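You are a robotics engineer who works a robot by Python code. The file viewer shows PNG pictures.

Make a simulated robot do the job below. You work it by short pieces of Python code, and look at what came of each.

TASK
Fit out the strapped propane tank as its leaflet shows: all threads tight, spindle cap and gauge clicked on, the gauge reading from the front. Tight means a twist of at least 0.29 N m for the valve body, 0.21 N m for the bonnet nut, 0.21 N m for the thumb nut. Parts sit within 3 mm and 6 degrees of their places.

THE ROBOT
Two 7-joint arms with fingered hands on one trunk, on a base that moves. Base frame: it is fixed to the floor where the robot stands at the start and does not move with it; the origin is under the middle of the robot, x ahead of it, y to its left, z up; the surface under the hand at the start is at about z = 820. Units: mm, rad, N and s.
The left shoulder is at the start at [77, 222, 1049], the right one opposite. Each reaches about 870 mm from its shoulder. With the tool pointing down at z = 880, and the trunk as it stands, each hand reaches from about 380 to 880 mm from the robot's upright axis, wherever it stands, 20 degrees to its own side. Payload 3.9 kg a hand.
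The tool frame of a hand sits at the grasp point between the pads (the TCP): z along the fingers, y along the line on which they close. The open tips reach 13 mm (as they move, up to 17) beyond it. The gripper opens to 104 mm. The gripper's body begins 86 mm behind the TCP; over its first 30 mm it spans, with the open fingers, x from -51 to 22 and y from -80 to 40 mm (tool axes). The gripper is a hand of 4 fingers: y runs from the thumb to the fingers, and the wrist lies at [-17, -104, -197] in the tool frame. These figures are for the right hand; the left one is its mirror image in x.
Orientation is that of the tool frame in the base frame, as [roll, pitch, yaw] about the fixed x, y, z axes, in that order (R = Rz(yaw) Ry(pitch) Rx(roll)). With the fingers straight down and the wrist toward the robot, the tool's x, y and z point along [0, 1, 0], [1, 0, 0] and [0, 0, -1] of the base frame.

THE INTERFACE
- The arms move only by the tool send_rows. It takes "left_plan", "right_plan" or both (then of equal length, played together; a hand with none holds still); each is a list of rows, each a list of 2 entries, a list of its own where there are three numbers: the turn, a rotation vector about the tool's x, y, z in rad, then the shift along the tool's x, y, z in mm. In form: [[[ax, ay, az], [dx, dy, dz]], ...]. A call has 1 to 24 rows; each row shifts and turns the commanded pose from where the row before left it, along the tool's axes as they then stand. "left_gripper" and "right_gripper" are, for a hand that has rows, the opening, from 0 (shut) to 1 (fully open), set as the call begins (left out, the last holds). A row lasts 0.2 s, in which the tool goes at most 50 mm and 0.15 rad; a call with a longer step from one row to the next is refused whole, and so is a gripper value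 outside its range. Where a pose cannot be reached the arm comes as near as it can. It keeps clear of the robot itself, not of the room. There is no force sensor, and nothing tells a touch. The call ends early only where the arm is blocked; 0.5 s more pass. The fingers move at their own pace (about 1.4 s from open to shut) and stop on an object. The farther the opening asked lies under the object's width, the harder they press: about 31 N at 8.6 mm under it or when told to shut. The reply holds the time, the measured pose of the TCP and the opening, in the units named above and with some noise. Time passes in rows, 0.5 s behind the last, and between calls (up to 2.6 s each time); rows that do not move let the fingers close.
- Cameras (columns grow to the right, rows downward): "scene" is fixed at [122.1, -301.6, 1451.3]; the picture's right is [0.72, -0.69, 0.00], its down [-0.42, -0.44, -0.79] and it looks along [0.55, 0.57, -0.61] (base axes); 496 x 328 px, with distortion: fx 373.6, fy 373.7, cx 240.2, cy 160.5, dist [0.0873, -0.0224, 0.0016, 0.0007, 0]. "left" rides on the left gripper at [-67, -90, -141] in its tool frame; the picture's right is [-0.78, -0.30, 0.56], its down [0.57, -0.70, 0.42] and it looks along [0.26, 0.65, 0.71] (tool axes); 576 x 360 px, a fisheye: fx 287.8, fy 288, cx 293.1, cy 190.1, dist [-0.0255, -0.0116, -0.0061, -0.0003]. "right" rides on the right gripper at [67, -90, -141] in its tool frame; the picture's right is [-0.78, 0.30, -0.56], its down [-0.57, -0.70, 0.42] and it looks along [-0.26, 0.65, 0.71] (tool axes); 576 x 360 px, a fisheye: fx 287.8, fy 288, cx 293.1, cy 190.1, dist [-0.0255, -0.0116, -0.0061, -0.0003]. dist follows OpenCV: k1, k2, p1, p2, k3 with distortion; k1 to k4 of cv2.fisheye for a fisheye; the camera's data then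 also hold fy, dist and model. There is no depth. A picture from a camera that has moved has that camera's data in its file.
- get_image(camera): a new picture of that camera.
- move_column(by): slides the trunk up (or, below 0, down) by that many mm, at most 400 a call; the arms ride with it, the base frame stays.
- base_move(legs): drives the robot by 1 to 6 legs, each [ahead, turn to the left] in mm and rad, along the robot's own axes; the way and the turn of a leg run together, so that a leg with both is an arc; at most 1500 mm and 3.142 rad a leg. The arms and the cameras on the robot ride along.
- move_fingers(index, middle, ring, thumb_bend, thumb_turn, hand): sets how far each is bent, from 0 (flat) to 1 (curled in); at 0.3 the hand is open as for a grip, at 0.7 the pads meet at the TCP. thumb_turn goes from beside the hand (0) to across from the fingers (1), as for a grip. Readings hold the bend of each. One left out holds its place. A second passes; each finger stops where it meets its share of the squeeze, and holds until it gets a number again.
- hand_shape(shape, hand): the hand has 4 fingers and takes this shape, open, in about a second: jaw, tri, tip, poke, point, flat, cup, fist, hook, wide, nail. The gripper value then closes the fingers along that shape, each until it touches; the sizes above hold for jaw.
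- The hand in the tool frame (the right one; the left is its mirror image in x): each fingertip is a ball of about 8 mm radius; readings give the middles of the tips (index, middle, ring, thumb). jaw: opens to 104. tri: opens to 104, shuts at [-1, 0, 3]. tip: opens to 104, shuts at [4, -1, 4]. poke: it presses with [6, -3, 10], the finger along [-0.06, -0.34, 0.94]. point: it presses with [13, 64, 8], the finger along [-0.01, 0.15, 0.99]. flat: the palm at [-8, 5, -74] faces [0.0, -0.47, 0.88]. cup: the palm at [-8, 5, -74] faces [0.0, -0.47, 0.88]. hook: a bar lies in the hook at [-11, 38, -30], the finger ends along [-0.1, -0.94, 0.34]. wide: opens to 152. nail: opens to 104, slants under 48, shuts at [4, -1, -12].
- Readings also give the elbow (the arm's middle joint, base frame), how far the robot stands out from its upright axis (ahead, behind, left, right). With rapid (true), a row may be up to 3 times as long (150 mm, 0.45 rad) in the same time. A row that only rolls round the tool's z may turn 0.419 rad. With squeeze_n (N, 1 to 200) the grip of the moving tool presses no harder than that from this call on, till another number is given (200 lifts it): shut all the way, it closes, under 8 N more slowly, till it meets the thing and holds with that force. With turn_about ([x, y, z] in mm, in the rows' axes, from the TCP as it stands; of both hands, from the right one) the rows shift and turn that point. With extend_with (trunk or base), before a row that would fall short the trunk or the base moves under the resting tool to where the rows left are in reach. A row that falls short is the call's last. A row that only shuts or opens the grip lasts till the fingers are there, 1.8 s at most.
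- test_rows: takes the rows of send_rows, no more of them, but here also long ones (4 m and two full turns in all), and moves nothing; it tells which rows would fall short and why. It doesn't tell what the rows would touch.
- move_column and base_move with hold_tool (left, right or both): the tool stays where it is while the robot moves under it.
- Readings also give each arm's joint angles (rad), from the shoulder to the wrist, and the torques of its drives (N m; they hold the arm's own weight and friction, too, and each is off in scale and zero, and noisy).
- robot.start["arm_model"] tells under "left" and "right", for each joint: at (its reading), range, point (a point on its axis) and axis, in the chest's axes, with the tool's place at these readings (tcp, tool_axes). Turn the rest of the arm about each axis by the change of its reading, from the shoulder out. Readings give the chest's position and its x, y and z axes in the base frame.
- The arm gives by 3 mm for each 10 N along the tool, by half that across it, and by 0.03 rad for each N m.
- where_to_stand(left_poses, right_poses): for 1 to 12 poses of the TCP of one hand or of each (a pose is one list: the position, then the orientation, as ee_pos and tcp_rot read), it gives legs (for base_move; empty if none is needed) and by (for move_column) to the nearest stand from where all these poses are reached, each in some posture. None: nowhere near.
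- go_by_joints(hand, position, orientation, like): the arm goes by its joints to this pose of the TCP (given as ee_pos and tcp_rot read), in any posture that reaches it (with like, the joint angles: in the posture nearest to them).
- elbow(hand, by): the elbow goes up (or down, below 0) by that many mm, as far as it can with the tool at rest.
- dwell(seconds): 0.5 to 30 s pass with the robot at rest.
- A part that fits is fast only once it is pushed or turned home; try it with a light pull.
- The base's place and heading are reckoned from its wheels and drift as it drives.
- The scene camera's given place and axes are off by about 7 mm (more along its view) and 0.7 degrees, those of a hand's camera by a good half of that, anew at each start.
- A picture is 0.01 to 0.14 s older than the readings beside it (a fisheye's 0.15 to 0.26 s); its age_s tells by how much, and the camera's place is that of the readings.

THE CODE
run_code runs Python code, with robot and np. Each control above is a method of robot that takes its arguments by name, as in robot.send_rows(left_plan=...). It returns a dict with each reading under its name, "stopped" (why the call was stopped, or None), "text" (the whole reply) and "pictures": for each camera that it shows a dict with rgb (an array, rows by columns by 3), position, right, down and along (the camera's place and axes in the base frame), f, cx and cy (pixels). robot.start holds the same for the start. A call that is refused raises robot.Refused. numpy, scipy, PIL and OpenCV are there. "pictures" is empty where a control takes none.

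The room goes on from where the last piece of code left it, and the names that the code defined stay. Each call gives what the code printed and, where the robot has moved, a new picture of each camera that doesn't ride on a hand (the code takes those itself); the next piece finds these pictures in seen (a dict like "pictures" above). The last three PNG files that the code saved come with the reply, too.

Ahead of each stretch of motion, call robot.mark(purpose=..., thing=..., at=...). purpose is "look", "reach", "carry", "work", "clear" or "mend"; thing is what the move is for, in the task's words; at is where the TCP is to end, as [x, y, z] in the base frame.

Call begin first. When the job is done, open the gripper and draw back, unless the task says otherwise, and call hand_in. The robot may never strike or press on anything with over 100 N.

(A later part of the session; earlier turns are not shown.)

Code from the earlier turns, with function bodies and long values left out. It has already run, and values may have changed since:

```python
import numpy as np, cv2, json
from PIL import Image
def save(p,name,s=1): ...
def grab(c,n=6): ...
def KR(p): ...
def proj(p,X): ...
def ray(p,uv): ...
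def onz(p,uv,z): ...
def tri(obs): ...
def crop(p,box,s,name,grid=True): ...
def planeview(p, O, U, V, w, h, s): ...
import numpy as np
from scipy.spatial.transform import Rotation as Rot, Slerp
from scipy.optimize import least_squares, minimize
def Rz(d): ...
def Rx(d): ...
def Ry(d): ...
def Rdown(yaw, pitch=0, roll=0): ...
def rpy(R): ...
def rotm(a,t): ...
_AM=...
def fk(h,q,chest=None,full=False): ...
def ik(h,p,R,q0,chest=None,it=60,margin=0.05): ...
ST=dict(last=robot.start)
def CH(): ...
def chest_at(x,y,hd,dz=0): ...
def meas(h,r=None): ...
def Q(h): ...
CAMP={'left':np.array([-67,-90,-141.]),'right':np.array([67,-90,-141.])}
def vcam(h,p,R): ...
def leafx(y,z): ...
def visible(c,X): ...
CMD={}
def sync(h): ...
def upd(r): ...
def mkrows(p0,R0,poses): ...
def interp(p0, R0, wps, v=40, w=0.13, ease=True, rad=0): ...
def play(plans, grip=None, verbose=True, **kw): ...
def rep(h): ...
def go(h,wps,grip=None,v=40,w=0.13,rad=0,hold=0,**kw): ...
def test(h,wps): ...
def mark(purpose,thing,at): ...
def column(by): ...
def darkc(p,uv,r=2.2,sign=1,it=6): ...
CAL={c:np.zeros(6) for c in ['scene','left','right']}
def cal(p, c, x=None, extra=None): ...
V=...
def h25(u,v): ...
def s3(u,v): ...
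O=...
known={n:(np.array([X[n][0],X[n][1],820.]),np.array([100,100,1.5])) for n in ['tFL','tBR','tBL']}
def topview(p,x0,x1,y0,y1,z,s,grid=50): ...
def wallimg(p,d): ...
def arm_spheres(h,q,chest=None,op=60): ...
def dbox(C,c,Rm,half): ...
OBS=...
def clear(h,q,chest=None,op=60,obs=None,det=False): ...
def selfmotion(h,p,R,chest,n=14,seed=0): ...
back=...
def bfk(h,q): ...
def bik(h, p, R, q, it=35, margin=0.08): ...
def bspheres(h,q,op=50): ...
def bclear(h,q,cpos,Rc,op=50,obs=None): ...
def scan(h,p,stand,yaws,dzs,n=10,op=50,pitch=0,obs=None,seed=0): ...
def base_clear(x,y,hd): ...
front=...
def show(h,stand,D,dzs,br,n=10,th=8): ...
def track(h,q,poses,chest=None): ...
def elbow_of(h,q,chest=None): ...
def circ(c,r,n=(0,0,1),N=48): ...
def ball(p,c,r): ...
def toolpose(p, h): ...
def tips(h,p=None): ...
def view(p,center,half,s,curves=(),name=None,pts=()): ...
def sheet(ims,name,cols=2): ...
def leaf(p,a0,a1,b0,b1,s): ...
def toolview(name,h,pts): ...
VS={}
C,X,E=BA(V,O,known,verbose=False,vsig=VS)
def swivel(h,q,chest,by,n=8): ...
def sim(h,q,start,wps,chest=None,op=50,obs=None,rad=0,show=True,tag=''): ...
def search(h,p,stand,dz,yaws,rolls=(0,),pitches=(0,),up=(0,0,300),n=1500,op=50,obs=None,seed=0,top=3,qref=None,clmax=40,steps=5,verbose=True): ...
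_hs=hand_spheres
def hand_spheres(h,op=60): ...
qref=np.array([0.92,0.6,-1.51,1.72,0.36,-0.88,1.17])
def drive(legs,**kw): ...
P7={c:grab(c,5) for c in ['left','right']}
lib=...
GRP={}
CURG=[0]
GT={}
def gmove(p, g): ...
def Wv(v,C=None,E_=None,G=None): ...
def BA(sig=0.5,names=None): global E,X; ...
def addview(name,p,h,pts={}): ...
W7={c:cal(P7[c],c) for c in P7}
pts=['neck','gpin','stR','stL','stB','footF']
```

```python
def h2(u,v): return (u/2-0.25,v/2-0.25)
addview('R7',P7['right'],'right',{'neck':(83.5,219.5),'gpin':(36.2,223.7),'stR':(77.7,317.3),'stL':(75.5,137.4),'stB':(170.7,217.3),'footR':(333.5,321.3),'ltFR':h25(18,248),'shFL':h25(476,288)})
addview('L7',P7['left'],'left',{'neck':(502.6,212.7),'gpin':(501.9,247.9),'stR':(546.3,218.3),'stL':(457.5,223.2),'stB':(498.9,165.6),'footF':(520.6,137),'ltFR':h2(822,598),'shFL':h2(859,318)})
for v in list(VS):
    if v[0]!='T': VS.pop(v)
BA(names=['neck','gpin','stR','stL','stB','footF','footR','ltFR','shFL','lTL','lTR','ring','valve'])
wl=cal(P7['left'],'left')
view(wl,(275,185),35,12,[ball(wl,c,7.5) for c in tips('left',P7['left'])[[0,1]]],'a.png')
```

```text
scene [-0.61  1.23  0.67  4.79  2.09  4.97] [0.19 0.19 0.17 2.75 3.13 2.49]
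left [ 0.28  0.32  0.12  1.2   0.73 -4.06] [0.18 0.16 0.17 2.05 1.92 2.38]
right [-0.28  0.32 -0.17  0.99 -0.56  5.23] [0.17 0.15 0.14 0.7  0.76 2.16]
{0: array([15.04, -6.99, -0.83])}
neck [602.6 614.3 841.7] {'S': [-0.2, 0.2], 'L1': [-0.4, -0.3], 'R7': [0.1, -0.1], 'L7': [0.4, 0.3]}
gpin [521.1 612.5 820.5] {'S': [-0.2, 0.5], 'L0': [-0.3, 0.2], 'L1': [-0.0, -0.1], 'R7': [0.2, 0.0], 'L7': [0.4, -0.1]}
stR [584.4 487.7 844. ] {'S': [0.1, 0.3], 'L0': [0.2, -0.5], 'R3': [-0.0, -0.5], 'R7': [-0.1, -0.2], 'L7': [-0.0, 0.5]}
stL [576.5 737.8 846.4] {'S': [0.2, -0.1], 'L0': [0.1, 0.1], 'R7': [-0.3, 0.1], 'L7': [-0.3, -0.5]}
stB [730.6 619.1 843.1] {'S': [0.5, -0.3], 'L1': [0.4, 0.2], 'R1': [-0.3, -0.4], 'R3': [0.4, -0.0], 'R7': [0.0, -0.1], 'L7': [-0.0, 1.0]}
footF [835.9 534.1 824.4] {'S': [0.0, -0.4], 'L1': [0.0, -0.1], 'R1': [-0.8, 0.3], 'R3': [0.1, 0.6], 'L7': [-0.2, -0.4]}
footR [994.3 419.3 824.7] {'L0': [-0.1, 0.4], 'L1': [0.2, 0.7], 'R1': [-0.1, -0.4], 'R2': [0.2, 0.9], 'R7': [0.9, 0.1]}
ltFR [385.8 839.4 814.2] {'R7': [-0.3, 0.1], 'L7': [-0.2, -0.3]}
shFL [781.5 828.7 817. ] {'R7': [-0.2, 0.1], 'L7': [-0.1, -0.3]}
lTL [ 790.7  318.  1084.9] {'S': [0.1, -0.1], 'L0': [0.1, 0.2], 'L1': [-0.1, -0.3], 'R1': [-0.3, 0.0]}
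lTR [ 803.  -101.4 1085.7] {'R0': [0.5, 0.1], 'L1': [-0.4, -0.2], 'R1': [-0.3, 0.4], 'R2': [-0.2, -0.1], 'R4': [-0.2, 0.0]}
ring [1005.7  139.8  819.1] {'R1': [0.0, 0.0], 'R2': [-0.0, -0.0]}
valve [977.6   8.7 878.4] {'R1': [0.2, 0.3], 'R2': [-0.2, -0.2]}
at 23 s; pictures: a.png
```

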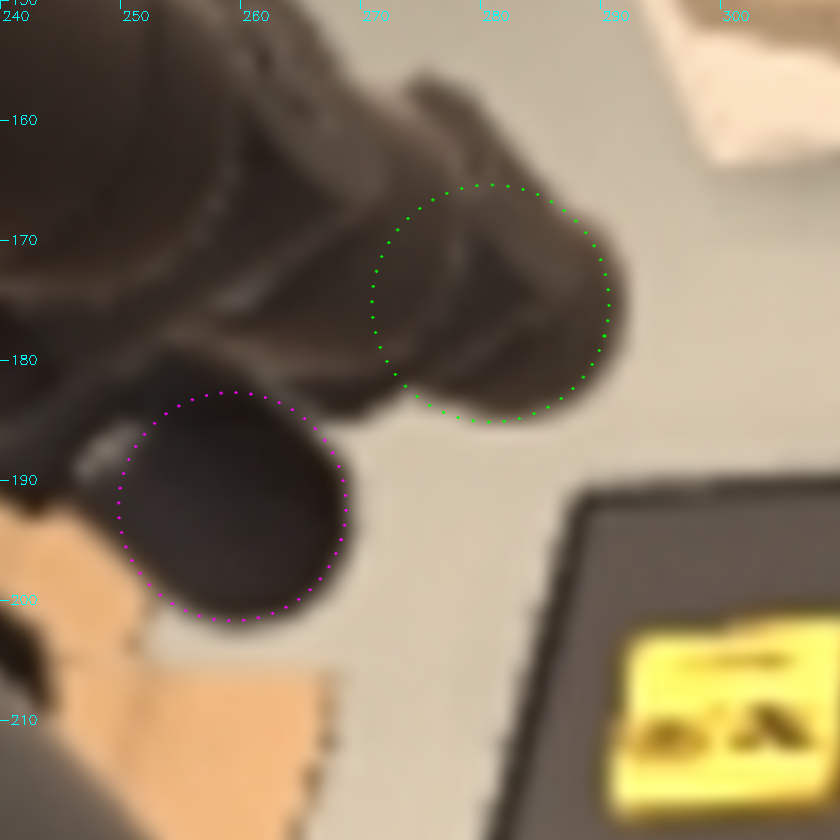

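```python
toolview('TL','left',[([-11.5,58.8,3.0],(282.2,175.0)),([11.4,60.1,4.5],(259.8,192.4))])
BA(names=['neck'])
def g0(p,g=None):
    g=GT[0] if g is None else g; c=np.array([586,621,0.]); return Rz(g[2])@(np.array(p,float)-c)+c+[g[0],g[1],0]
OBS0=dict(OBS)
def setobs():
    for k,(c,Rm,hf) in OBS0.items(): OBS[k]=(g0(c),Rz(GT[0][2])@Rm,hf)
OBS0['table']=(np.array([743,132,800.]),Rz(2.55),np.array([308,288,20.]))
OBS0['ltable']=(np.array([690,1260,795.]),Rz(2.55),np.array([330,400,20.]))
OBS0['dispenser']=(np.array([490,930,860.]),Rz(2.55),np.array([75,60,50.]))
OBS0['tank']=(np.array([587,621,690.]),Rz(0),np.array([135,135,120.]))
setobs()
N=X['neck']; tgt=N+[0,0,35]
ch=(CH()[0]+[0,0,-70],CH()[1])
sw=[]
for y in range(0,181,15):
    c,r_=hand_spheres('right',70); c=np.vstack([c,[-17,-104,-197],[-17,-71,-153]]); r_=np.r_[r_,60,45]
    for z in (855,900,940): sw.append(np.c_[np.array([N[0],N[1],z])+c@Rdown(y).T,r_])
sw=np.vstack(sw)
rng=np.random.default_rng(1); cand=[]
for i in range(3000):
    az,el,d=rng.uniform(115,165),rng.uniform(12,28),rng.uniform(250,300); uv=(rng.uniform(400,480),rng.uniform(110,230)); ro=rng.uniform(-90,90)
    dv=-np.array([np.cos(np.radians(az))*np.cos(np.radians(el)),np.sin(np.radians(az))*np.cos(np.radians(el)),np.sin(np.radians(el))])
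    dt=ray(V['TL'][0],uv); ut=np.array([0,1,-1.]); ut-=dt*(ut@dt); ut/=np.linalg.norm(ut); uw=np.array([0,0,1.]); uw-=dv*(uw@dv); uw/=np.linalg.norm(uw)
    R_=Rot.from_rotvec(dv*np.radians(ro)).as_matrix()@np.array([dv,uw,np.cross(dv,uw)]).T@np.array([dt,ut,np.cross(dt,ut)])
    cand.append((tgt-dv*d-R_@CAMP['left'],R_,az,el,d,uv,ro))
q,e=bik('left',(np.array([c[0] for c in cand])-ch[0])@ch[1],ch[1].T@np.array([c[1] for c in cand]),np.tile(Q('left'),(len(cand),1)),it=50)
cl=bclear('left',q,*ch,op=40); Cs,rs_=bspheres('left',q,40); Cs=Cs@ch[1].T+ch[0]; m=_AM['left']
lim=np.minimum(q-m['rng'][:,0],m['rng'][:,1]-q).min(1); res=[]
for i in np.where((e<3e-3)&(cl>25)&(lim>0.2))[0]:
    ds=(np.linalg.norm(Cs[i][:,None]-sw[None,:,:3],axis=2)-rs_[:,None]-sw[None,:,3]).min()
    if ds>35: res.append((cand[i][4]*0.3+abs(cand[i][2]-135)*.5+abs(cand[i][3]-17)+8*np.abs(q[i]-Q('left')).max(),i,ds))
res.sort()
for s_,i,ds in res[:6]: print(cand[i][0].round(),np.round(cand[i][2:5]),np.round(cand[i][5]),round(cand[i][6]),'z',cand[i][1][:,2].round(2),'cl',round(cl[i]),round(ds),q[i].round(2))
```

```text
scene [-0.61  1.25  0.69  4.41  1.93  4.9 ] [0.19 0.18 0.15 2.62 3.09 2.14]
left [ 0.29  0.36  0.15  0.38  0.8  -3.9 ] [0.17 0.14 0.12 0.84 0.82 2.02]
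right [-0.29  0.33 -0.14  0.96 -0.67  5.09] [0.16 0.15 0.12 0.7  0.71 1.81]
{0: array([14.5 , -7.25, -0.82])}
neck [602.5 614.5 841.6] {'S': [-0.2, 0.2], 'L1': [-0.4, -0.3], 'R7': [0.1, -0.1], 'L7': [0.4, 0.3]}
[593. 766. 925.] [140.  18. 256.] [467. 170.] 1 z [ 0.67 -0.29 -0.69] cl 28 60 [ 0.34  0.43  0.18  1.15  1.8  -1.31 -1.54]
[606. 753. 932.] [137.  21. 253.] [445. 155.] 10 z [ 0.62 -0.23 -0.75] cl 53 42 [ 0.38  0.47  0.09  1.2   1.76 -1.34 -1.64]
[548. 775. 882.] [153.  17. 251.] [472. 132.] -12 z [ 0.61 -0.15 -0.78] cl 35 67 [ 0.05  0.47  0.1   1.48  1.69 -0.89 -1.17]
[598. 750. 915.] [136.  21. 258.] [431. 170.] -2 z [ 0.52 -0.36 -0.77] cl 37 41 [ 0.45  0.46  0.1   1.05  1.73 -1.43 -1.52]
[612. 764. 913.] [133.  23. 253.] [466. 176.] -11 z [ 0.51 -0.4  -0.76] cl 30 62 [ 0.51  0.45  0.1   0.94  1.73 -1.37 -1.42]
[605. 768. 948.] [137.  15. 252.] [461. 120.] 26 z [ 0.8  -0.1  -0.59] cl 42 43 [ 0.32  0.45  0.16  1.22  1.88 -1.32 -1.95]
at 23 s; pictures: none, as the robot has not moved
```

```python
for h in ['left','right']:
    tp,Rp=toolpose(P7[h],h); mp,Rm=meas(h)
    CMD[h]=((tp+mp)/2+[0,0,0.6],Rot.from_matrix([Rp,Rm,CMD[h][1]]).mean().as_matrix())
i=res[1][1]; pL,RL=cand[i][0],cand[i][1]
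wl_=[([480,790,1100],Slerp([0,1],Rot.from_matrix([CMD['left'][1],RL]))(0.75).as_matrix()),(pL,RL)]
wr_=[([N[0],N[1],985],Rdown(80)),([N[0],N[1],965],None,15)]
sim('left',Q('left'),(CMD['left'][0]-[0,0,70],CMD['left'][1]),wl_,ch,rad=2); sim('right',Q('right'),(CMD['right'][0]-[0,0,70],CMD['right'][1]),wr_,ch)
mark('carry','dip tube',[N[0],N[1],860])
column(-70)
r=play({'left':interp(*CMD['left'],wl_,rad=2),'right':interp(*CMD['right'],wr_,v=25)},{'left':0.35})
P8={c:grab(c,5) for c in ['left','right']}
save(P8['left'],'a.png',2.5); save(P8['right'],'b.png',2.5)
```

```text
err 0.000 lim 0.11(j6) clear 52 at 15/15 {'dispenser': (53, 18)} q [ 0.39  0.37  0.21  1.2   1.63 -1.42 -1.63] elb [ 224.  586. 1072.] dq 0.19
 err 0.000 lim 0.52(j4) clear 85 at 2/7 {} q [ 1.11  0.55 -1.44  1.77  0.63 -0.93  0.97] elb [ 715.  181. 1212.] dq 0.09
left t 24.2 pos [ 367.3  795.3 1327.5] err [-0.9 -1.2  0.5] rot err [ 0.  0. -0.] w 103.6 q [ 0.36  1.2   0.51  2.17  1.32 -1.94  0.5 ]
right t 24.2 pos [ 741.5  511.7 1014.3] err [-1.6 -0.1  0.6] rot err [ 0.1 -0.1 -0. ] w 18.6 q [ 1.03  0.94 -1.3   2.01  0.63 -1.1   1.22]
left t 27.7 pos [603.  750.7 932.5] err [-2.5 -1.9  0.7] rot err [-0.2 -0.  -0.2] w 35.6 q [ 0.38  0.42  0.15  1.2   1.69 -1.39 -1.64]
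right t 27.7 pos [600.2 613.6 965.8] err [-2.3 -0.9  0.8] rot err [-0.1  0.  -0.3] w 18.6 q [ 1.1   0.54 -1.43  1.77  0.63 -0.94  0.96]
at 28 s; pictures: scene, a.png, b.png
```

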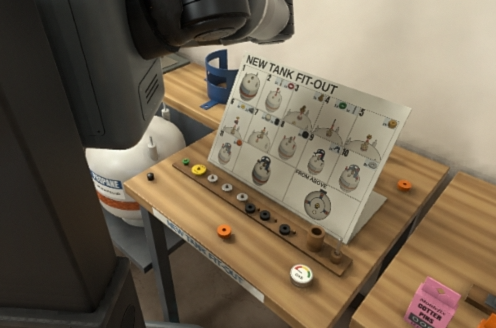

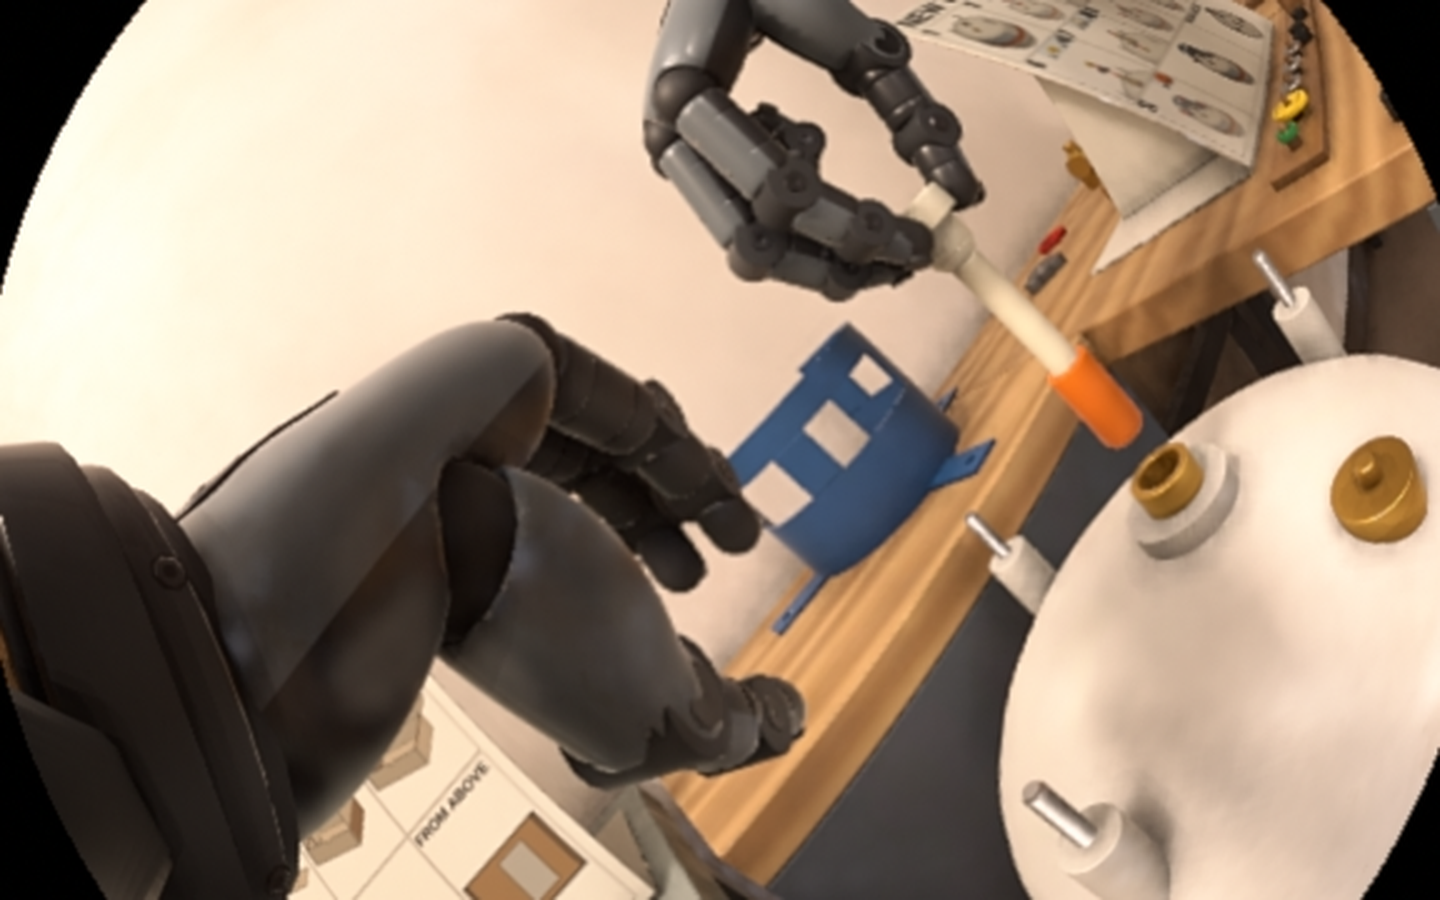

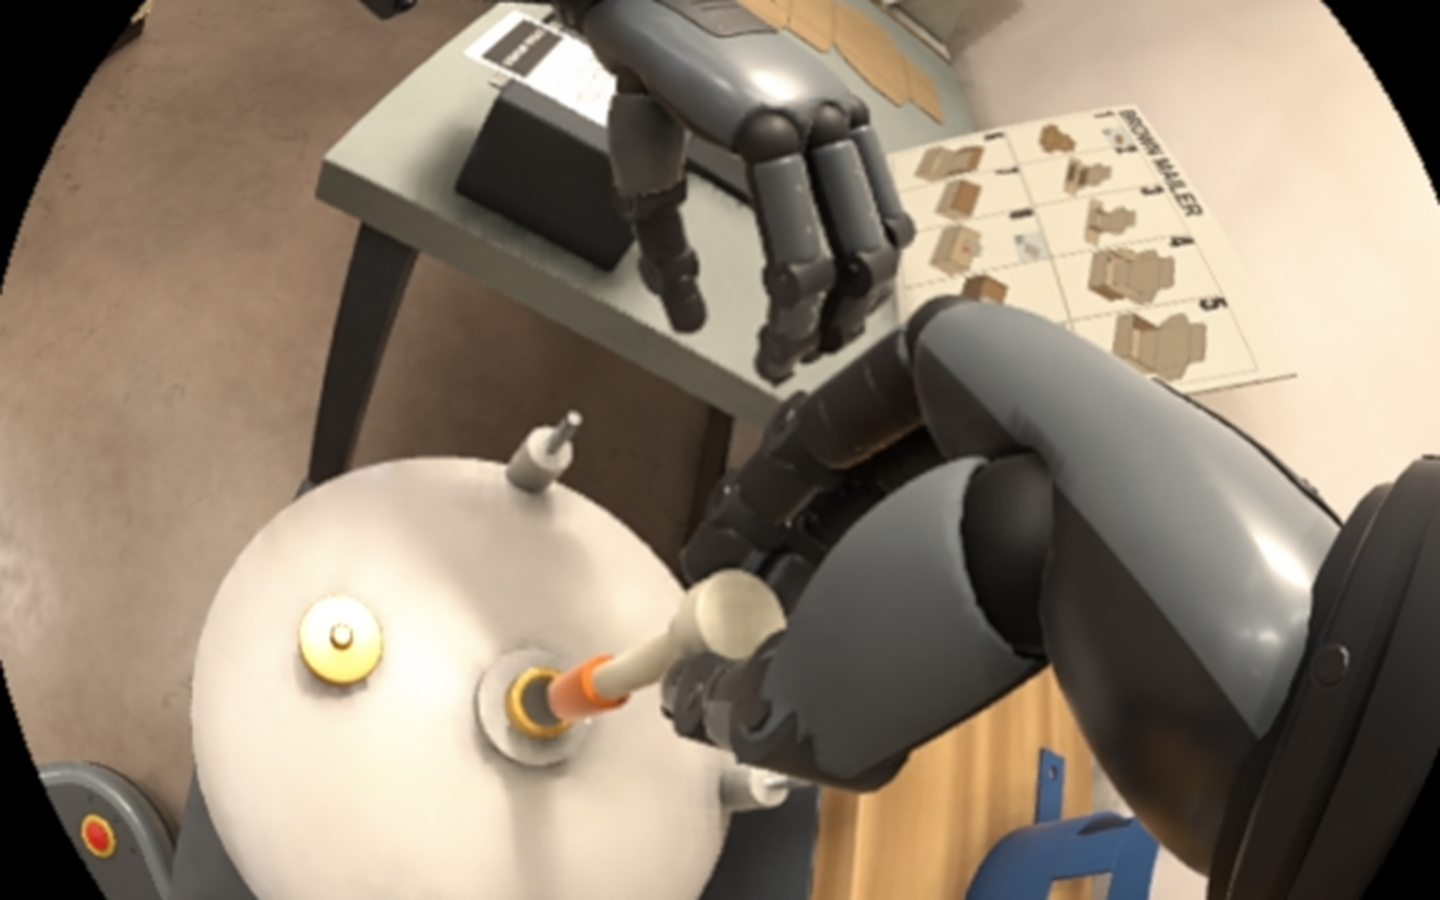

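```python
lib=r'''
def pv(p,c,U,Vv,hw,hh,s,curves=(),pts=(),tick=10,lab=(0,0),sg=(1,1),gain=None):
    c=np.array(c,float);U=np.array(U,float);Vv=np.array(Vv,float)
    im=planeview(p,c-U*hw+Vv*hh,U,-Vv,2*hw,2*hh,s).copy(); n=np.cross(U,Vv)
    if gain: im=np.clip(255*(im/255.)**gain,0,255).astype(np.uint8)
    def to(Xs):
        Xs=np.atleast_2d(Xs); d=Xs-p['position']; Y=p['position']+d*(((c-p['position'])@n)/(d@n))[:,None]-c
        return np.c_[(Y@U+hw)*s,(hh-Y@Vv)*s]
    cols=[(0,255,0),(255,0,255),(0,160,255),(255,60,60)]
    for i,cv_ in enumerate(curves):
        for a in to(cv_): cv2.circle(im,tuple(np.round(a*16).astype(int).tolist()),14,cols[i%4],-1,cv2.LINE_AA,4)
    for X_ in pts:
        a=to(X_)[0]; cv2.drawMarker(im,(int(round(a[0])),int(round(a[1]))),(255,0,0),cv2.MARKER_CROSS,12,1)
    for k in range(int(np.ceil((lab[0]-hw)/tick)),int((lab[0]+hw)//tick)+1):
        u=int(round((sg[0]*(k*tick-lab[0])+hw)*s)); cv2.line(im,(u,0),(u,8),(0,255,255),1); cv2.putText(im,str(k*tick),(u+2,20),0,0.4,(0,255,255),1)
    for k in range(int(np.ceil((lab[1]-hh)/tick)),int((lab[1]+hh)//tick)+1):
        v=int(round((hh-(k*tick-lab[1]))*s)); cv2.line(im,(0,v),(8,v),(0,255,255),1); cv2.putText(im,str(k*tick),(10,v+4),0,0.4,(0,255,255),1)
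    return im
def sideU(p,c):
    d=np.array(c,float)-p['position']; d[2]=0; d/=np.linalg.norm(d); return np.array([d[1],-d[0],0])
def side(p,c,hw,hh,s,curves=(),pts=(),**k): return pv(p,c,sideU(p,c),[0,0,1],hw,hh,s,curves,pts,lab=(0,c[2]),**k)
def top(p,c,hw,s,curves=(),pts=(),**k): return pv(p,c,[0,-1,0],[1,0,0],hw,hw,s,curves,pts,lab=(c[1],c[0]),sg=(-1,1),**k)
def out(ims,name):
    H=max(i.shape[0] for i in ims); Image.fromarray(np.hstack([np.pad(i,((0,H-i.shape[0]),(0,4),(0,0))) for i in ims])).save(name)
'''
open('lib13.py','w').write(lib); exec(lib)
wl,wr=cal(P8['left'],'left'),cal(P8['right'],'right')
out([side(wl,N+[0,0,60],35,85,6,[circ(N,10),circ(N,13)]),top(wr,N,35,10,[circ(N,10),circ(N,13)])],'a.png')
sheet([view(w_,X[n],20,9,pts=[X[n]]) for w_ in (wl,wr) for n in ['gpin','stL','stB','stR']],'b.png',4)
```

```text
at 28 s; pictures: a.png, b.png
```

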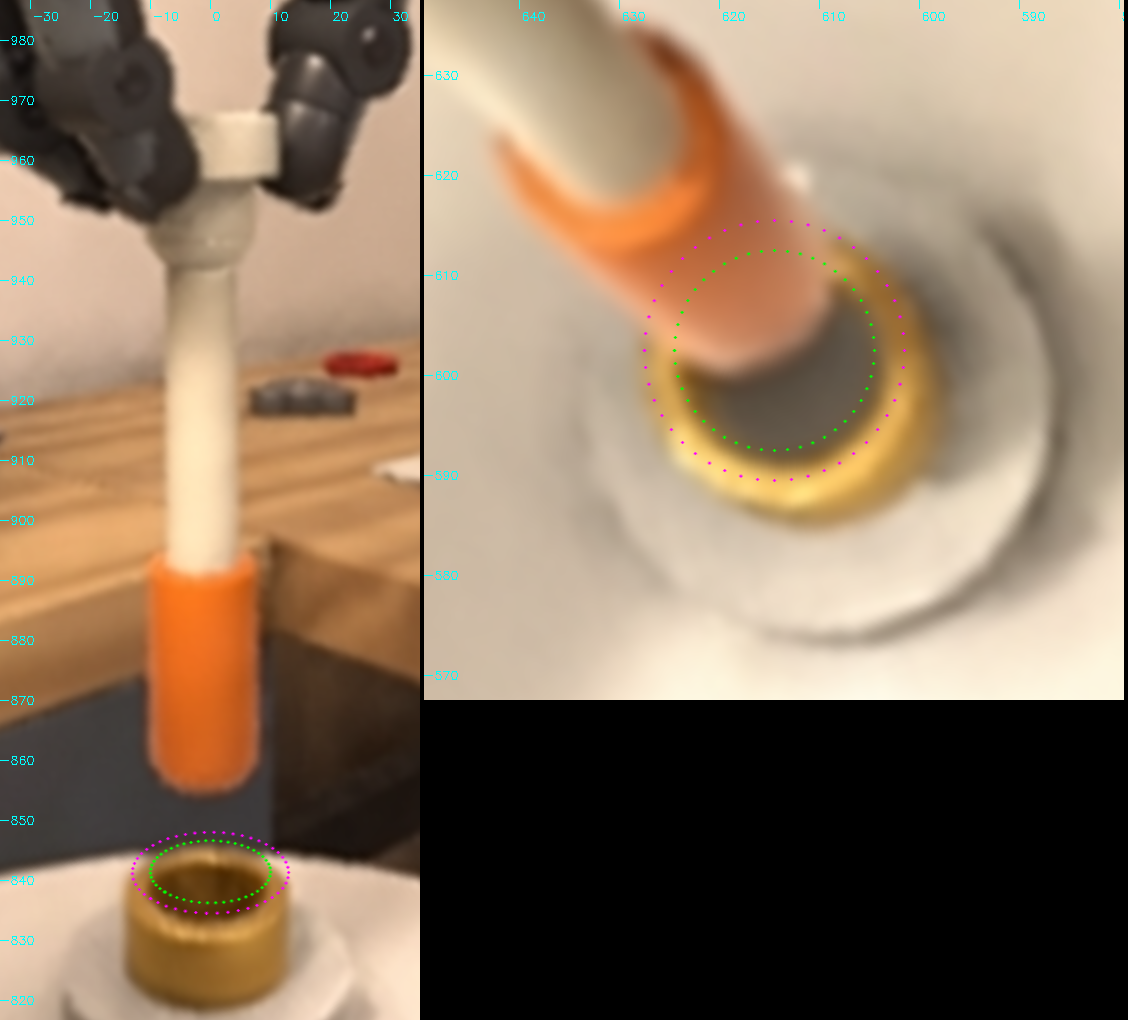

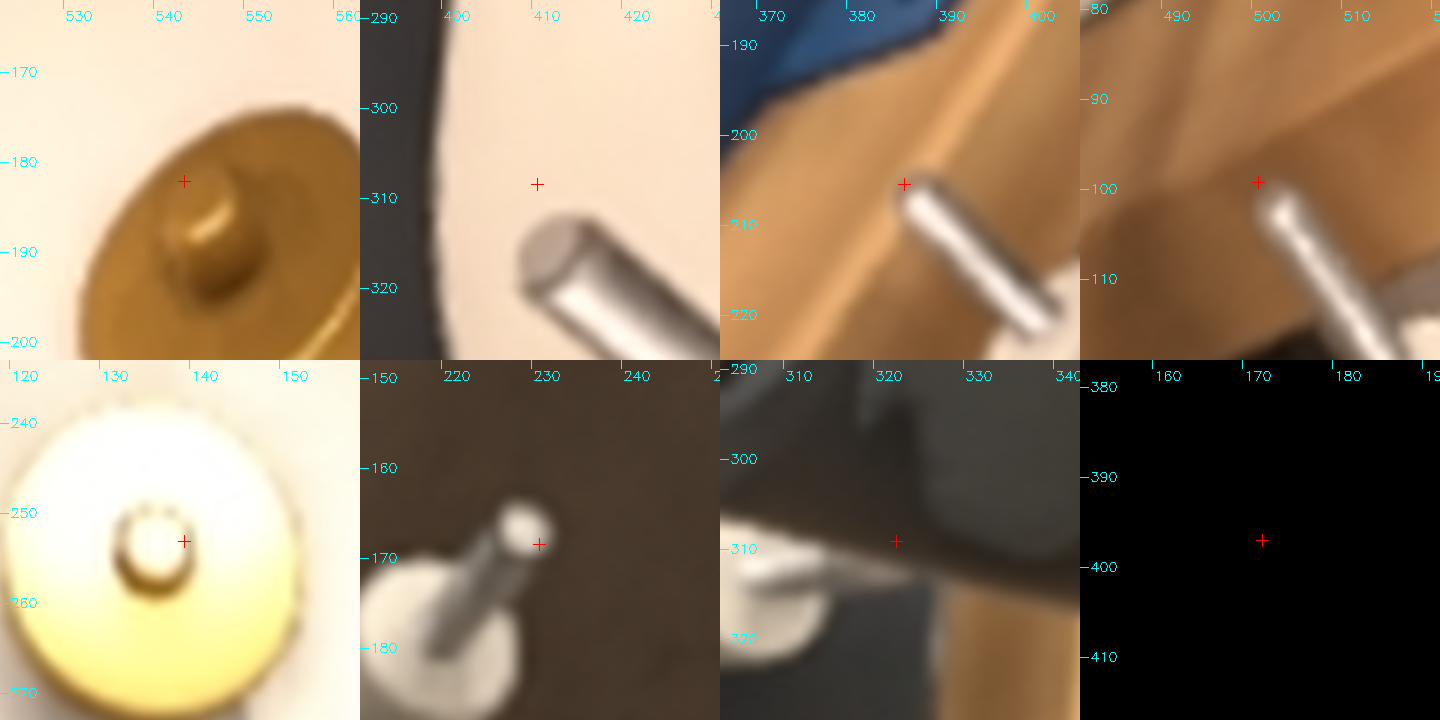

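```python
addview('L8',P8['left'],'left',{'gpin':(544.5,184.8),'stL':(412.7,316.2),'stB':(387.8,206.6),'stR':(502.8,101.8),'neck':proj(wl,N+sideU(wl,N)*-0.5+[0,0,838.6-N[2]])[0],'footF':h25(974,459),'lBL':h25(1254,167)})
addview('R8',P8['right'],'right',{'gpin':(136.3,253.2),'stL':(229.2,166.6),'neck':proj(wr,[600.9,614.2,N[2]])[0],'ltFR':h25(323,159)})
BA(names=['neck','gpin','stR','stL','stB']); print(E['L8'].round(2),E['R8'].round(2))
N=X['neck'].copy(); wl,wr=Wv('L8'),Wv('R8')
def cyl(c,r,z0,z1): return np.vstack([circ([c[0],c[1],z0],r),circ([c[0],c[1],z1],r)])
out([side(wl,N+[0,0,25],25,45,10,[circ(N,10.2),cyl(N,9,858,892)],tick=5),side(wr,N+[0,0,40],25,90,5,[circ(N,10.2),cyl(N,9,858,892)],tick=5),top(wr,N,25,12,[circ(N,10.2),circ(N,13.7),cyl(N,9,858,892)],tick=5)],'a.png')
print(sideU(wl,N),sideU(wr,N))
```

```text
scene [-0.63  1.13  0.66  6.51  2.36  5.14] [0.18 0.16 0.13 2.41 2.96 1.9 ]
left [ 0.09  0.27  0.12  0.67 -0.14 -4.06] [0.15 0.11 0.1  0.68 0.77 1.33]
right [-0.31  0.15 -0.13  1.68 -0.44  7.61] [0.15 0.13 0.1  0.63 0.66 1.22]
{0: array([13.78, -8.71, -0.98])}
neck [602.5 615.1 839.9] {'S': [-0.1, 0.0], 'L1': [-0.7, -0.4], 'R7': [0.1, -0.1], 'L7': [0.3, 0.0], 'L8': [0.1, 0.0], 'R8': [-0.2, 0.0]}
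gpin [520.4 612.8 819.1] {'S': [-0.2, 0.4], 'L0': [-0.4, -0.2], 'L1': [-0.1, -0.2], 'R7': [-0.0, 0.3], 'L7': [0.4, -0.2], 'L8': [0.8, -0.1], 'R8': [0.6, -0.3]}
stR [584.1 488.2 841.4] {'S': [0.2, 0.3], 'L0': [0.1, -0.6], 'R3': [0.1, -0.5], 'R7': [-0.1, -0.2], 'L7': [-0.2, 0.5], 'L8': [0.2, -0.1]}
stL [576.1 741.1 842.2] {'S': [-0.0, 0.2], 'L0': [0.5, 0.4], 'R7': [-0.1, -0.2], 'L7': [-1.2, -0.4], 'L8': [-0.3, -0.2], 'R8': [-0.3, 0.4]}
stB [730.5 619.5 841.5] {'S': [0.5, -0.5], 'L1': [0.2, 0.1], 'R1': [-0.3, -0.6], 'R3': [0.4, -0.2], 'R7': [-0.0, 0.0], 'L7': [0.1, 0.8], 'L8': [0.2, 0.1]}
[-0.   -0.07 -0.03 -0.44 -0.44 -0.21] [-0.06  0.07  0.01  0.32  0.35  0.8 ]
[-0.66762862 -0.74449448  0.        ] [ 0.68376775 -0.72969971  0.        ]
at 28 s; pictures: a.png
```

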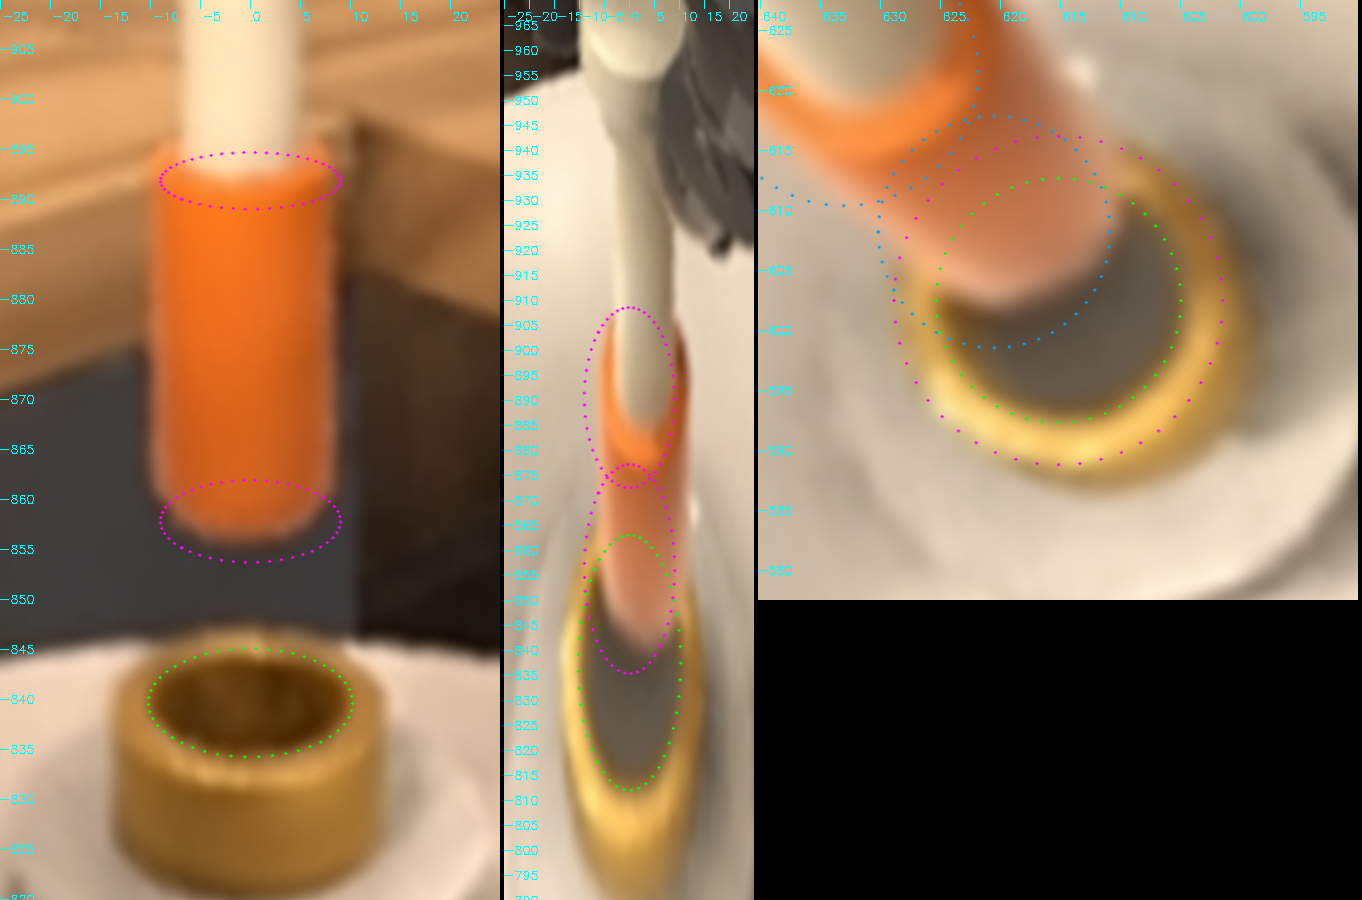

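```python
def rel(h,d,R=None,**k): return go(h,[(CMD[h][0]+np.array(d,float),R)],**k)
def look2(n=4):
    global PL,PR,wl,wr
    PL,PR=grab('left',n),grab('right',n); wl,wr=cal(PL,'left'),cal(PR,'right'); return wl,wr
r=rel('right',[-2.5,1.5,-14],v=8)
look2(); print(toolpose(PL,'left')[0]-toolpose(P8['left'],'left')[0],toolpose(PR,'right')[0])
wl=dict(Wv('L8'),rgb=PL['rgb'])
out([side(wl,N+[0,0,25],25,45,10,[circ(N,10.2),cyl(N,9,845,880)],tick=5),side(wr,N+[0,0,40],25,90,5,[circ(N,10.2),cyl(N,9,845,880)],tick=5),top(wr,N,25,12,[circ(N,10.2),circ(N,13.7),cyl(N,9,845,880)],tick=5)],'a.png')
```

```text
right t 28.5 pos [597.8 615.  953.3] err [-2.2 -1.   2.3] rot err [-0.2  0.  -0.3] w 18.6 q [ 1.1   0.52 -1.46  1.74  0.61 -0.92  0.98]
[ 1.29754881 -1.65363074  0.16064129] [597.38380798 615.57545144 952.5619061 ]
at 29 s; pictures: scene, a.png
```

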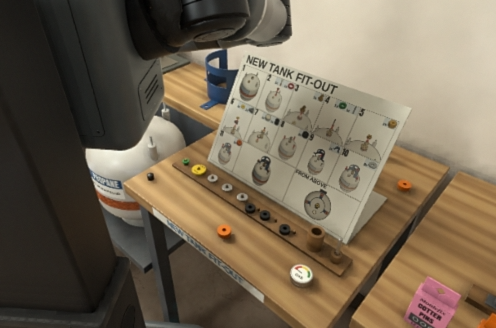

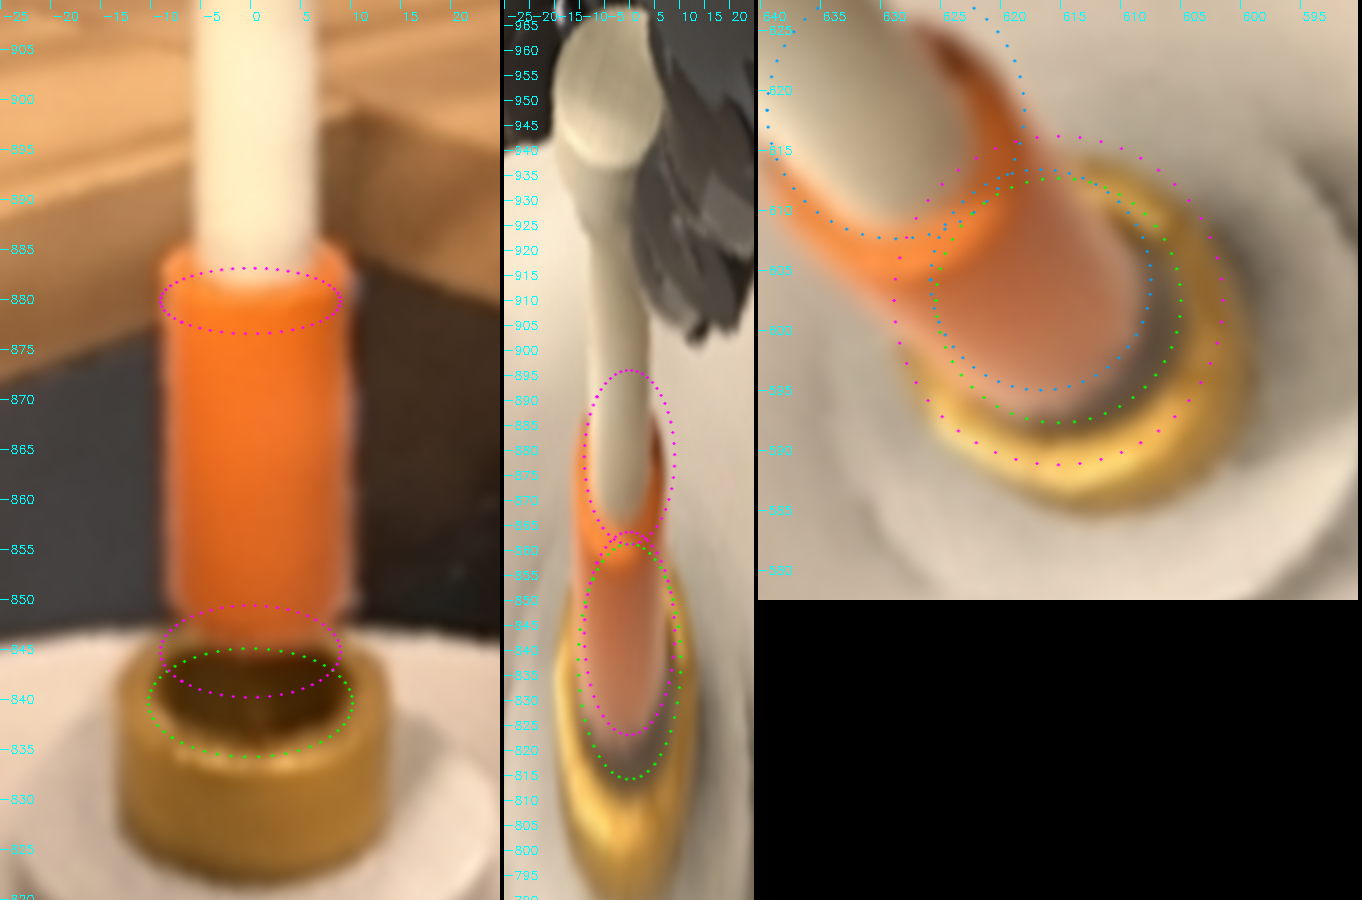

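```python
uL,uR=sideU(wl,N),sideU(wr,N); p0=CMD['right'][0]
r=go('right',[(p0+0.7*uR-0.3*uL+[0,0,-5],None,6),(p0+1.2*uR-0.3*uL+[0,0,-45],None,10),(p0+2.9*uR-0.2*uL+[0,0,-100],None,14)],hold=1); print(r['right_fingertips'])
look2()
out([side(wl,N+[0,0,10],35,35,9,[circ(N,10.2)],tick=5),top(wr,N,35,9,[circ(N,10.2),circ(N,13.7)],tick=5)],'a.png')
```

```text
right t 30.9 pos [600.1 614.8 853.2] err [-1.9  0.8  2.2] rot err [-0.   0.  -0.3] w 19.1 q [ 0.96  0.41 -1.54  1.5   0.44 -0.74  1.  ]
[[8.2, 14.8, 4.0], [-10.3, 15.4, 2.3], [-29.4, -4.0, -64.0], [-0.5, -17.8, 1.0]]
at 31 s; pictures: scene, a.png
```

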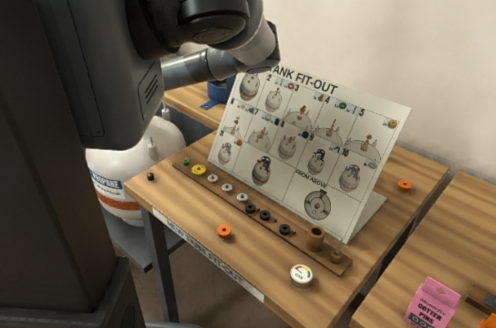

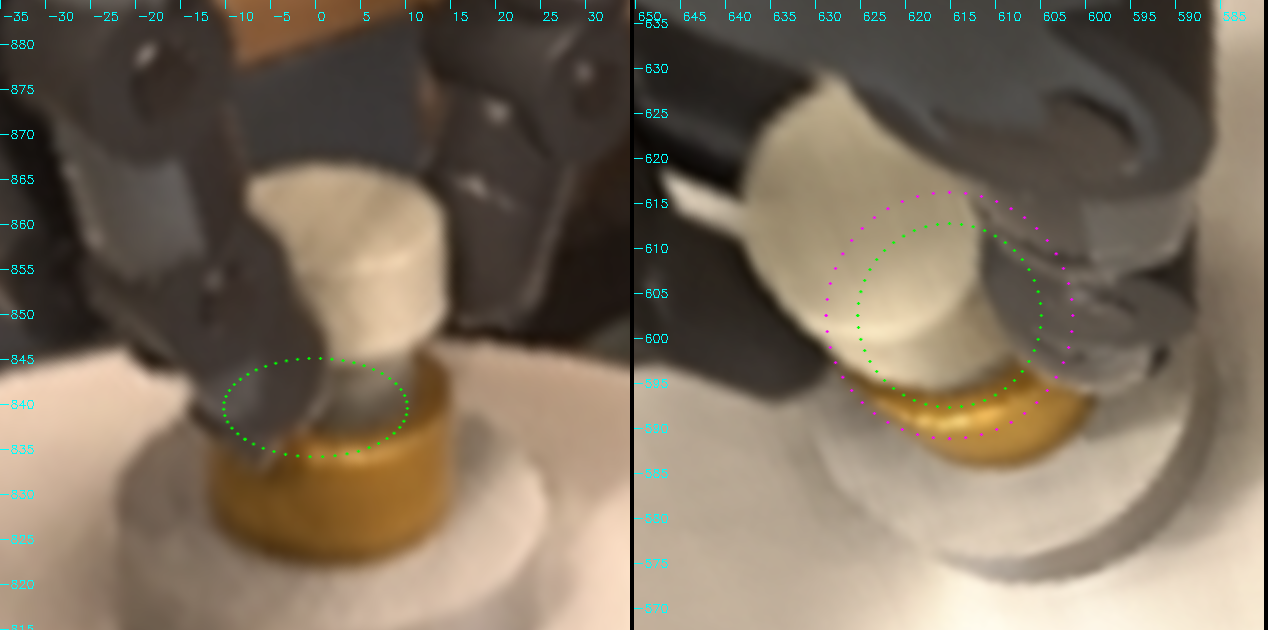

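```python
lib=r'''
def match(a,b,ua,ub,r=9,sr=6,up=4):
    def patch(im,u,rr):
        M=np.array([[up,0,-up*(u[0]-rr)],[0,up,-up*(u[1]-rr)]],float)
        return cv2.warpAffine(im.astype(np.float32),M,(2*rr*up+1,2*rr*up+1),flags=cv2.INTER_CUBIC)
    res=cv2.matchTemplate(patch(b,ub,r+sr),patch(a,ua,r),cv2.TM_CCOEFF_NORMED); _,mx,_,l=cv2.minMaxLoc(res); l=np.array(l,float); i,j=int(l[1]),int(l[0])
    if 0<i<res.shape[0]-1 and 0<j<res.shape[1]-1:
        l+=[0.5*(res[i,j-1]-res[i,j+1])/(res[i,j-1]-2*mx+res[i,j+1]),0.5*(res[i-1,j]-res[i+1,j])/(res[i-1,j]-2*mx+res[i+1,j])]
    return np.array(ub)+l/up-sr,mx
def resect(w,Xs,uvs,sr=0.12,st=1.0,sig=0.3):
    f=lambda x: np.r_[x/np.array([sr]*3+[st]*3),(proj(cal(w,'left',x),Xs)-uvs).ravel()/sig]
    s=least_squares(f,np.zeros(6),loss='soft_l1',f_scale=2); return cal(w,'left',s.x),s.x
def relock(w,ref,Xs,th=0.9,verbose=False):
    a=[];b=[]
    for X_ in Xs:
        ua=proj(ref,X_)[0]; u,mx=match(ref['rgb'],w['rgb'],ua,proj(w,X_)[0])
        if mx>th: a.append(X_);b.append(u)
        if verbose: print(np.round(X_),round(mx,2),(u-proj(w,X_)[0]).round(1))
    if len(a)<2: print('relock: few points',len(a)); return w
    return resect(w,np.array(a),np.array(b))[0]
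'''
open('lib14.py','w').write(lib); exec(lib)
REF=Wv('L8'); ul=sideU(REF,N)
LP=[X['gpin'],X['stL'],X['stB'],X['stR'],X['stL']-[0,0,22],X['stB']-[0,0,22],X['stR']-[0,0,22],np.array([N[0],N[1],820.])+ul*23,np.array([N[0],N[1],820.])-ul*23]
def look2(n=4,verbose=False):
    global PL,PR,wl,wr
    robot.get_image(camera='left'); PL,PR=grab('left',n),grab('right',n); wl,wr=relock(cal(PL,'left'),REF,LP,verbose=verbose),cal(PR,'right'); return wl,wr
mark('clear','dip tube',CMD['right'][0]+[0,0,50])
r=rel('right',[0,0,0],grip=0.42)
r=rel('right',[0,0,50],v=20,hold=1)
look2(verbose=True)
out([side(wl,N+[0,0,10],35,35,9,[circ(N,10.2),circ(N,13.7)],tick=5),top(wr,N,35,9,[circ(N,10.2),circ(N,13.7)],tick=5)],'a.png')
```

```text
right t 32.3 pos [601.2 612.7 851.8] err [-0.8 -1.3  0.8] rot err [-0.1  0.  -0.3] w 44.2 q [ 0.96  0.41 -1.54  1.5   0.44 -0.74  1.  ]
right t 33.3 pos [600.3 612.4 902.4] err [-1.7 -1.6  1.4] rot err [-0.1  0.  -0.3] w 43.9 q [ 1.01  0.48 -1.49  1.64  0.52 -0.84  0.98]
[520. 613. 819.] 1.0 [-0.4 -3.4]
[576. 741. 842.] 0.99 [ 0.4 -3.3]
[730. 620. 842.] 0.97 [ 0.2 -1.8]
[584. 488. 841.] 0.99 [-0.7 -2.6]
[576. 741. 820.] 0.99 [ 0.5 -3. ]
[730. 620. 820.] 0.97 [ 0.2 -1.9]
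[584. 488. 819.] 0.99 [-0.5 -2.3]
[587. 598. 820.] 0.97 [-0.2 -2.5]
[618. 632. 820.] 0.95 [-0.5 -2.8]
at 33 s; pictures: scene, a.png
```

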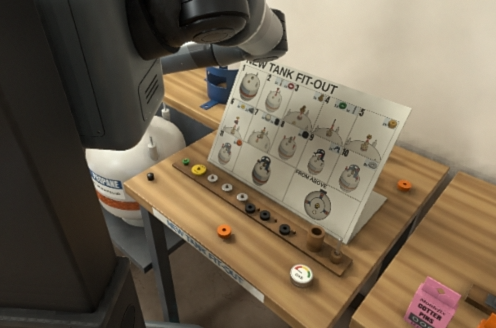

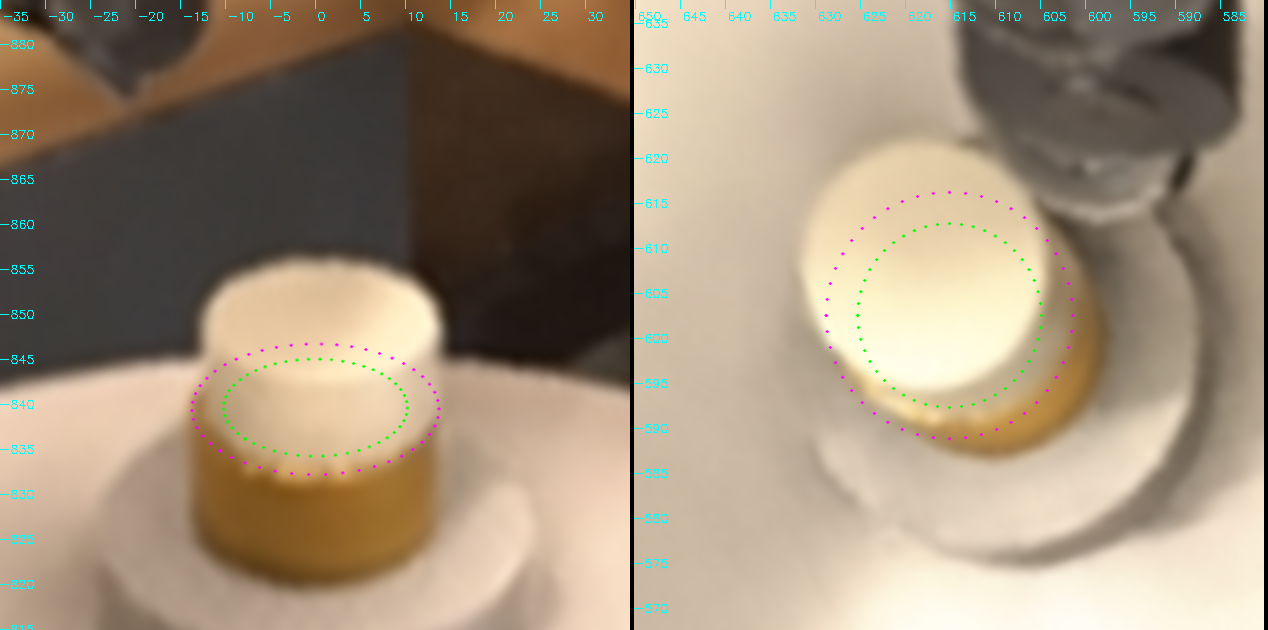

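```python
setobs()
B={n:g0(p) for n,p in back.items()}; print({n:B[n].round() for n in B})
print(CH()[0], Q('right'))
search('right',B['ring'],None,0,np.arange(-75,-44,5),up=(-20,0,300),top=3,qref=Q('right'),op=56)
pr=B['ring']; R_=Rdown(-62)
for mid in ([760,560,1080],[720,560,1100]):
    wp=[([610,610,960],None),(mid,Rdown(40)),([900,330,1150],Rdown(-25)),([pr[0]-25,pr[1]+10,1130],R_)]
    q1,s1=sim('right',Q('right'),CMD['right'],wp,rad=2,op=56,tag='up')
    q2,s2=sim('right',q1,s1,[([pr[0]-10,pr[1],900],R_),(pr+[0,0,6],R_)],op=56,tag='down')
    for by in (30,60,90):
        sim('right',swivel('right',q1,CH(),by),s1,[([pr[0]-10,pr[1],900],R_),(pr+[0,0,6],R_)],op=56,tag='down elbow+%d'%by)
```

```text
{'ring': array([1001.,  135.,  828.]), 'valve': array([969.,   2., 845.]), 'bonnet': array([881., 121., 830.]), 'wheel': array([943., 241., 830.]), 'n3': array([887., -38., 830.]), 'n2': array([ 901., -112.,  830.])}
[ 257.5  197.9 1307.9] [ 1.014  0.476 -1.491  1.637  0.517 -0.843  0.984]
   [-55   0   0] cl -3 lim 0.41 q6 1.09 dq 0.19 er 0.000 low [ 1.11  1.09 -1.95  1.34  1.08 -1.09  2.48] up [ 1.6   1.63 -1.81  1.9   1.24 -1.6   2.22]
   [-55   0   0] cl -3 lim 0.42 q6 1.08 dq 0.19 er 0.000 low [ 1.12  1.09 -1.98  1.34  1.09 -1.08  2.49] up [ 1.63  1.63 -1.84  1.9   1.25 -1.59  2.22]
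   [-50   0   0] cl -3 lim 0.45 q6 0.99 dq 0.19 er 0.000 low [ 1.2   1.09 -2.11  1.38  1.07 -0.99  2.5 ] up [ 1.77  1.65 -2.    1.93  1.23 -1.51  2.17]
up err 0.000 lim 0.07(j6) clear 37 at 22/22 {'wall': (38, 41)} q [ 0.84  1.46 -0.85  1.83  1.07 -1.93  2.23] elb [ 716.  -63. 1317.] dq 0.09
down err 0.000 lim 0.11(j6) clear -33 at 9/9 {'leaf': (-33, 12), 'gusset': (44, 13), 'wall': (13, 41), 'table': (3, 32)} q [ 0.65  1.01 -1.15  1.24  0.75 -1.42  2.31] elb [7.120e+02 1.000e+00 1.188e+03] dq 0.14
down elbow+30 err 0.000 lim 0.19(j6) clear -19 at 9/9 {'leaf': (-19, 12), 'gusset': (54, 14), 'wall': (13, 41), 'table': (3, 32)} q [ 0.77  1.06 -1.36  1.27  0.87 -1.35  2.38] elb [ 724.    7. 1212.] dq 0.13
down elbow+60 err 0.000 lim 0.28(j6) clear -4 at 9/9 {'leaf': (-4, 13), 'gusset': (66, 14), 'wall': (13, 41), 'table': (3, 32)} q [ 0.94  1.08 -1.64  1.29  1.02 -1.26  2.46] elb [ 737.   21. 1241.] dq 0.13
down elbow+90 err 0.000 lim 0.37(j6) clear 3 at 9/9 {'leaf': (7, 13), 'gusset': (77, 15), 'wall': (13, 41), 'table': (3, 32)} q [ 1.14  1.06 -1.97  1.3   1.18 -1.14  2.52] elb [ 747.   45. 1271.] dq 0.13
up err 0.000 lim 0.06(j6) clear 37 at 22/22 {'wall': (38, 41)} q [ 0.82  1.45 -0.82  1.82  1.06 -1.94  2.22] elb [ 716.  -63. 1314.] dq 0.11
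down err 0.000 lim 0.10(j6) clear -34 at 9/9 {'leaf': (-35, 12), 'gusset': (43, 13), 'wall': (13, 41), 'table': (3, 32)} q [ 0.64  1.   -1.13  1.24  0.74 -1.42  2.31] elb [7.110e+02 1.000e+00 1.186e+03] dq 0.14
down elbow+30 err 0.000 lim 0.18(j6) clear -20 at 9/9 {'leaf': (-21, 12), 'gusset': (53, 14), 'wall': (13, 41), 'table': (3, 32)} q [ 0.75  1.05 -1.33  1.26  0.86 -1.36  2.37] elb [ 723.    6. 1209.] dq 0.13
down elbow+60 err 0.000 lim 0.27(j6) clear -5 at 9/9 {'leaf': (-5, 13), 'gusset': (64, 14), 'wall': (13, 41), 'table': (3, 32)} q [ 0.92  1.08 -1.61  1.29  1.   -1.27  2.45] elb [ 736.   19. 1238.] dq 0.13
down elbow+90 err 0.000 lim 0.36(j6) clear 3 at 9/9 {'leaf': (5, 13), 'gusset': (76, 15), 'wall': (13, 41), 'table': (3, 32)} q [ 1.11  1.07 -1.92  1.3   1.16 -1.16  2.52] elb [ 746.   42. 1267.] dq 0.13
at 33 s; pictures: none, as the robot has not moved
```

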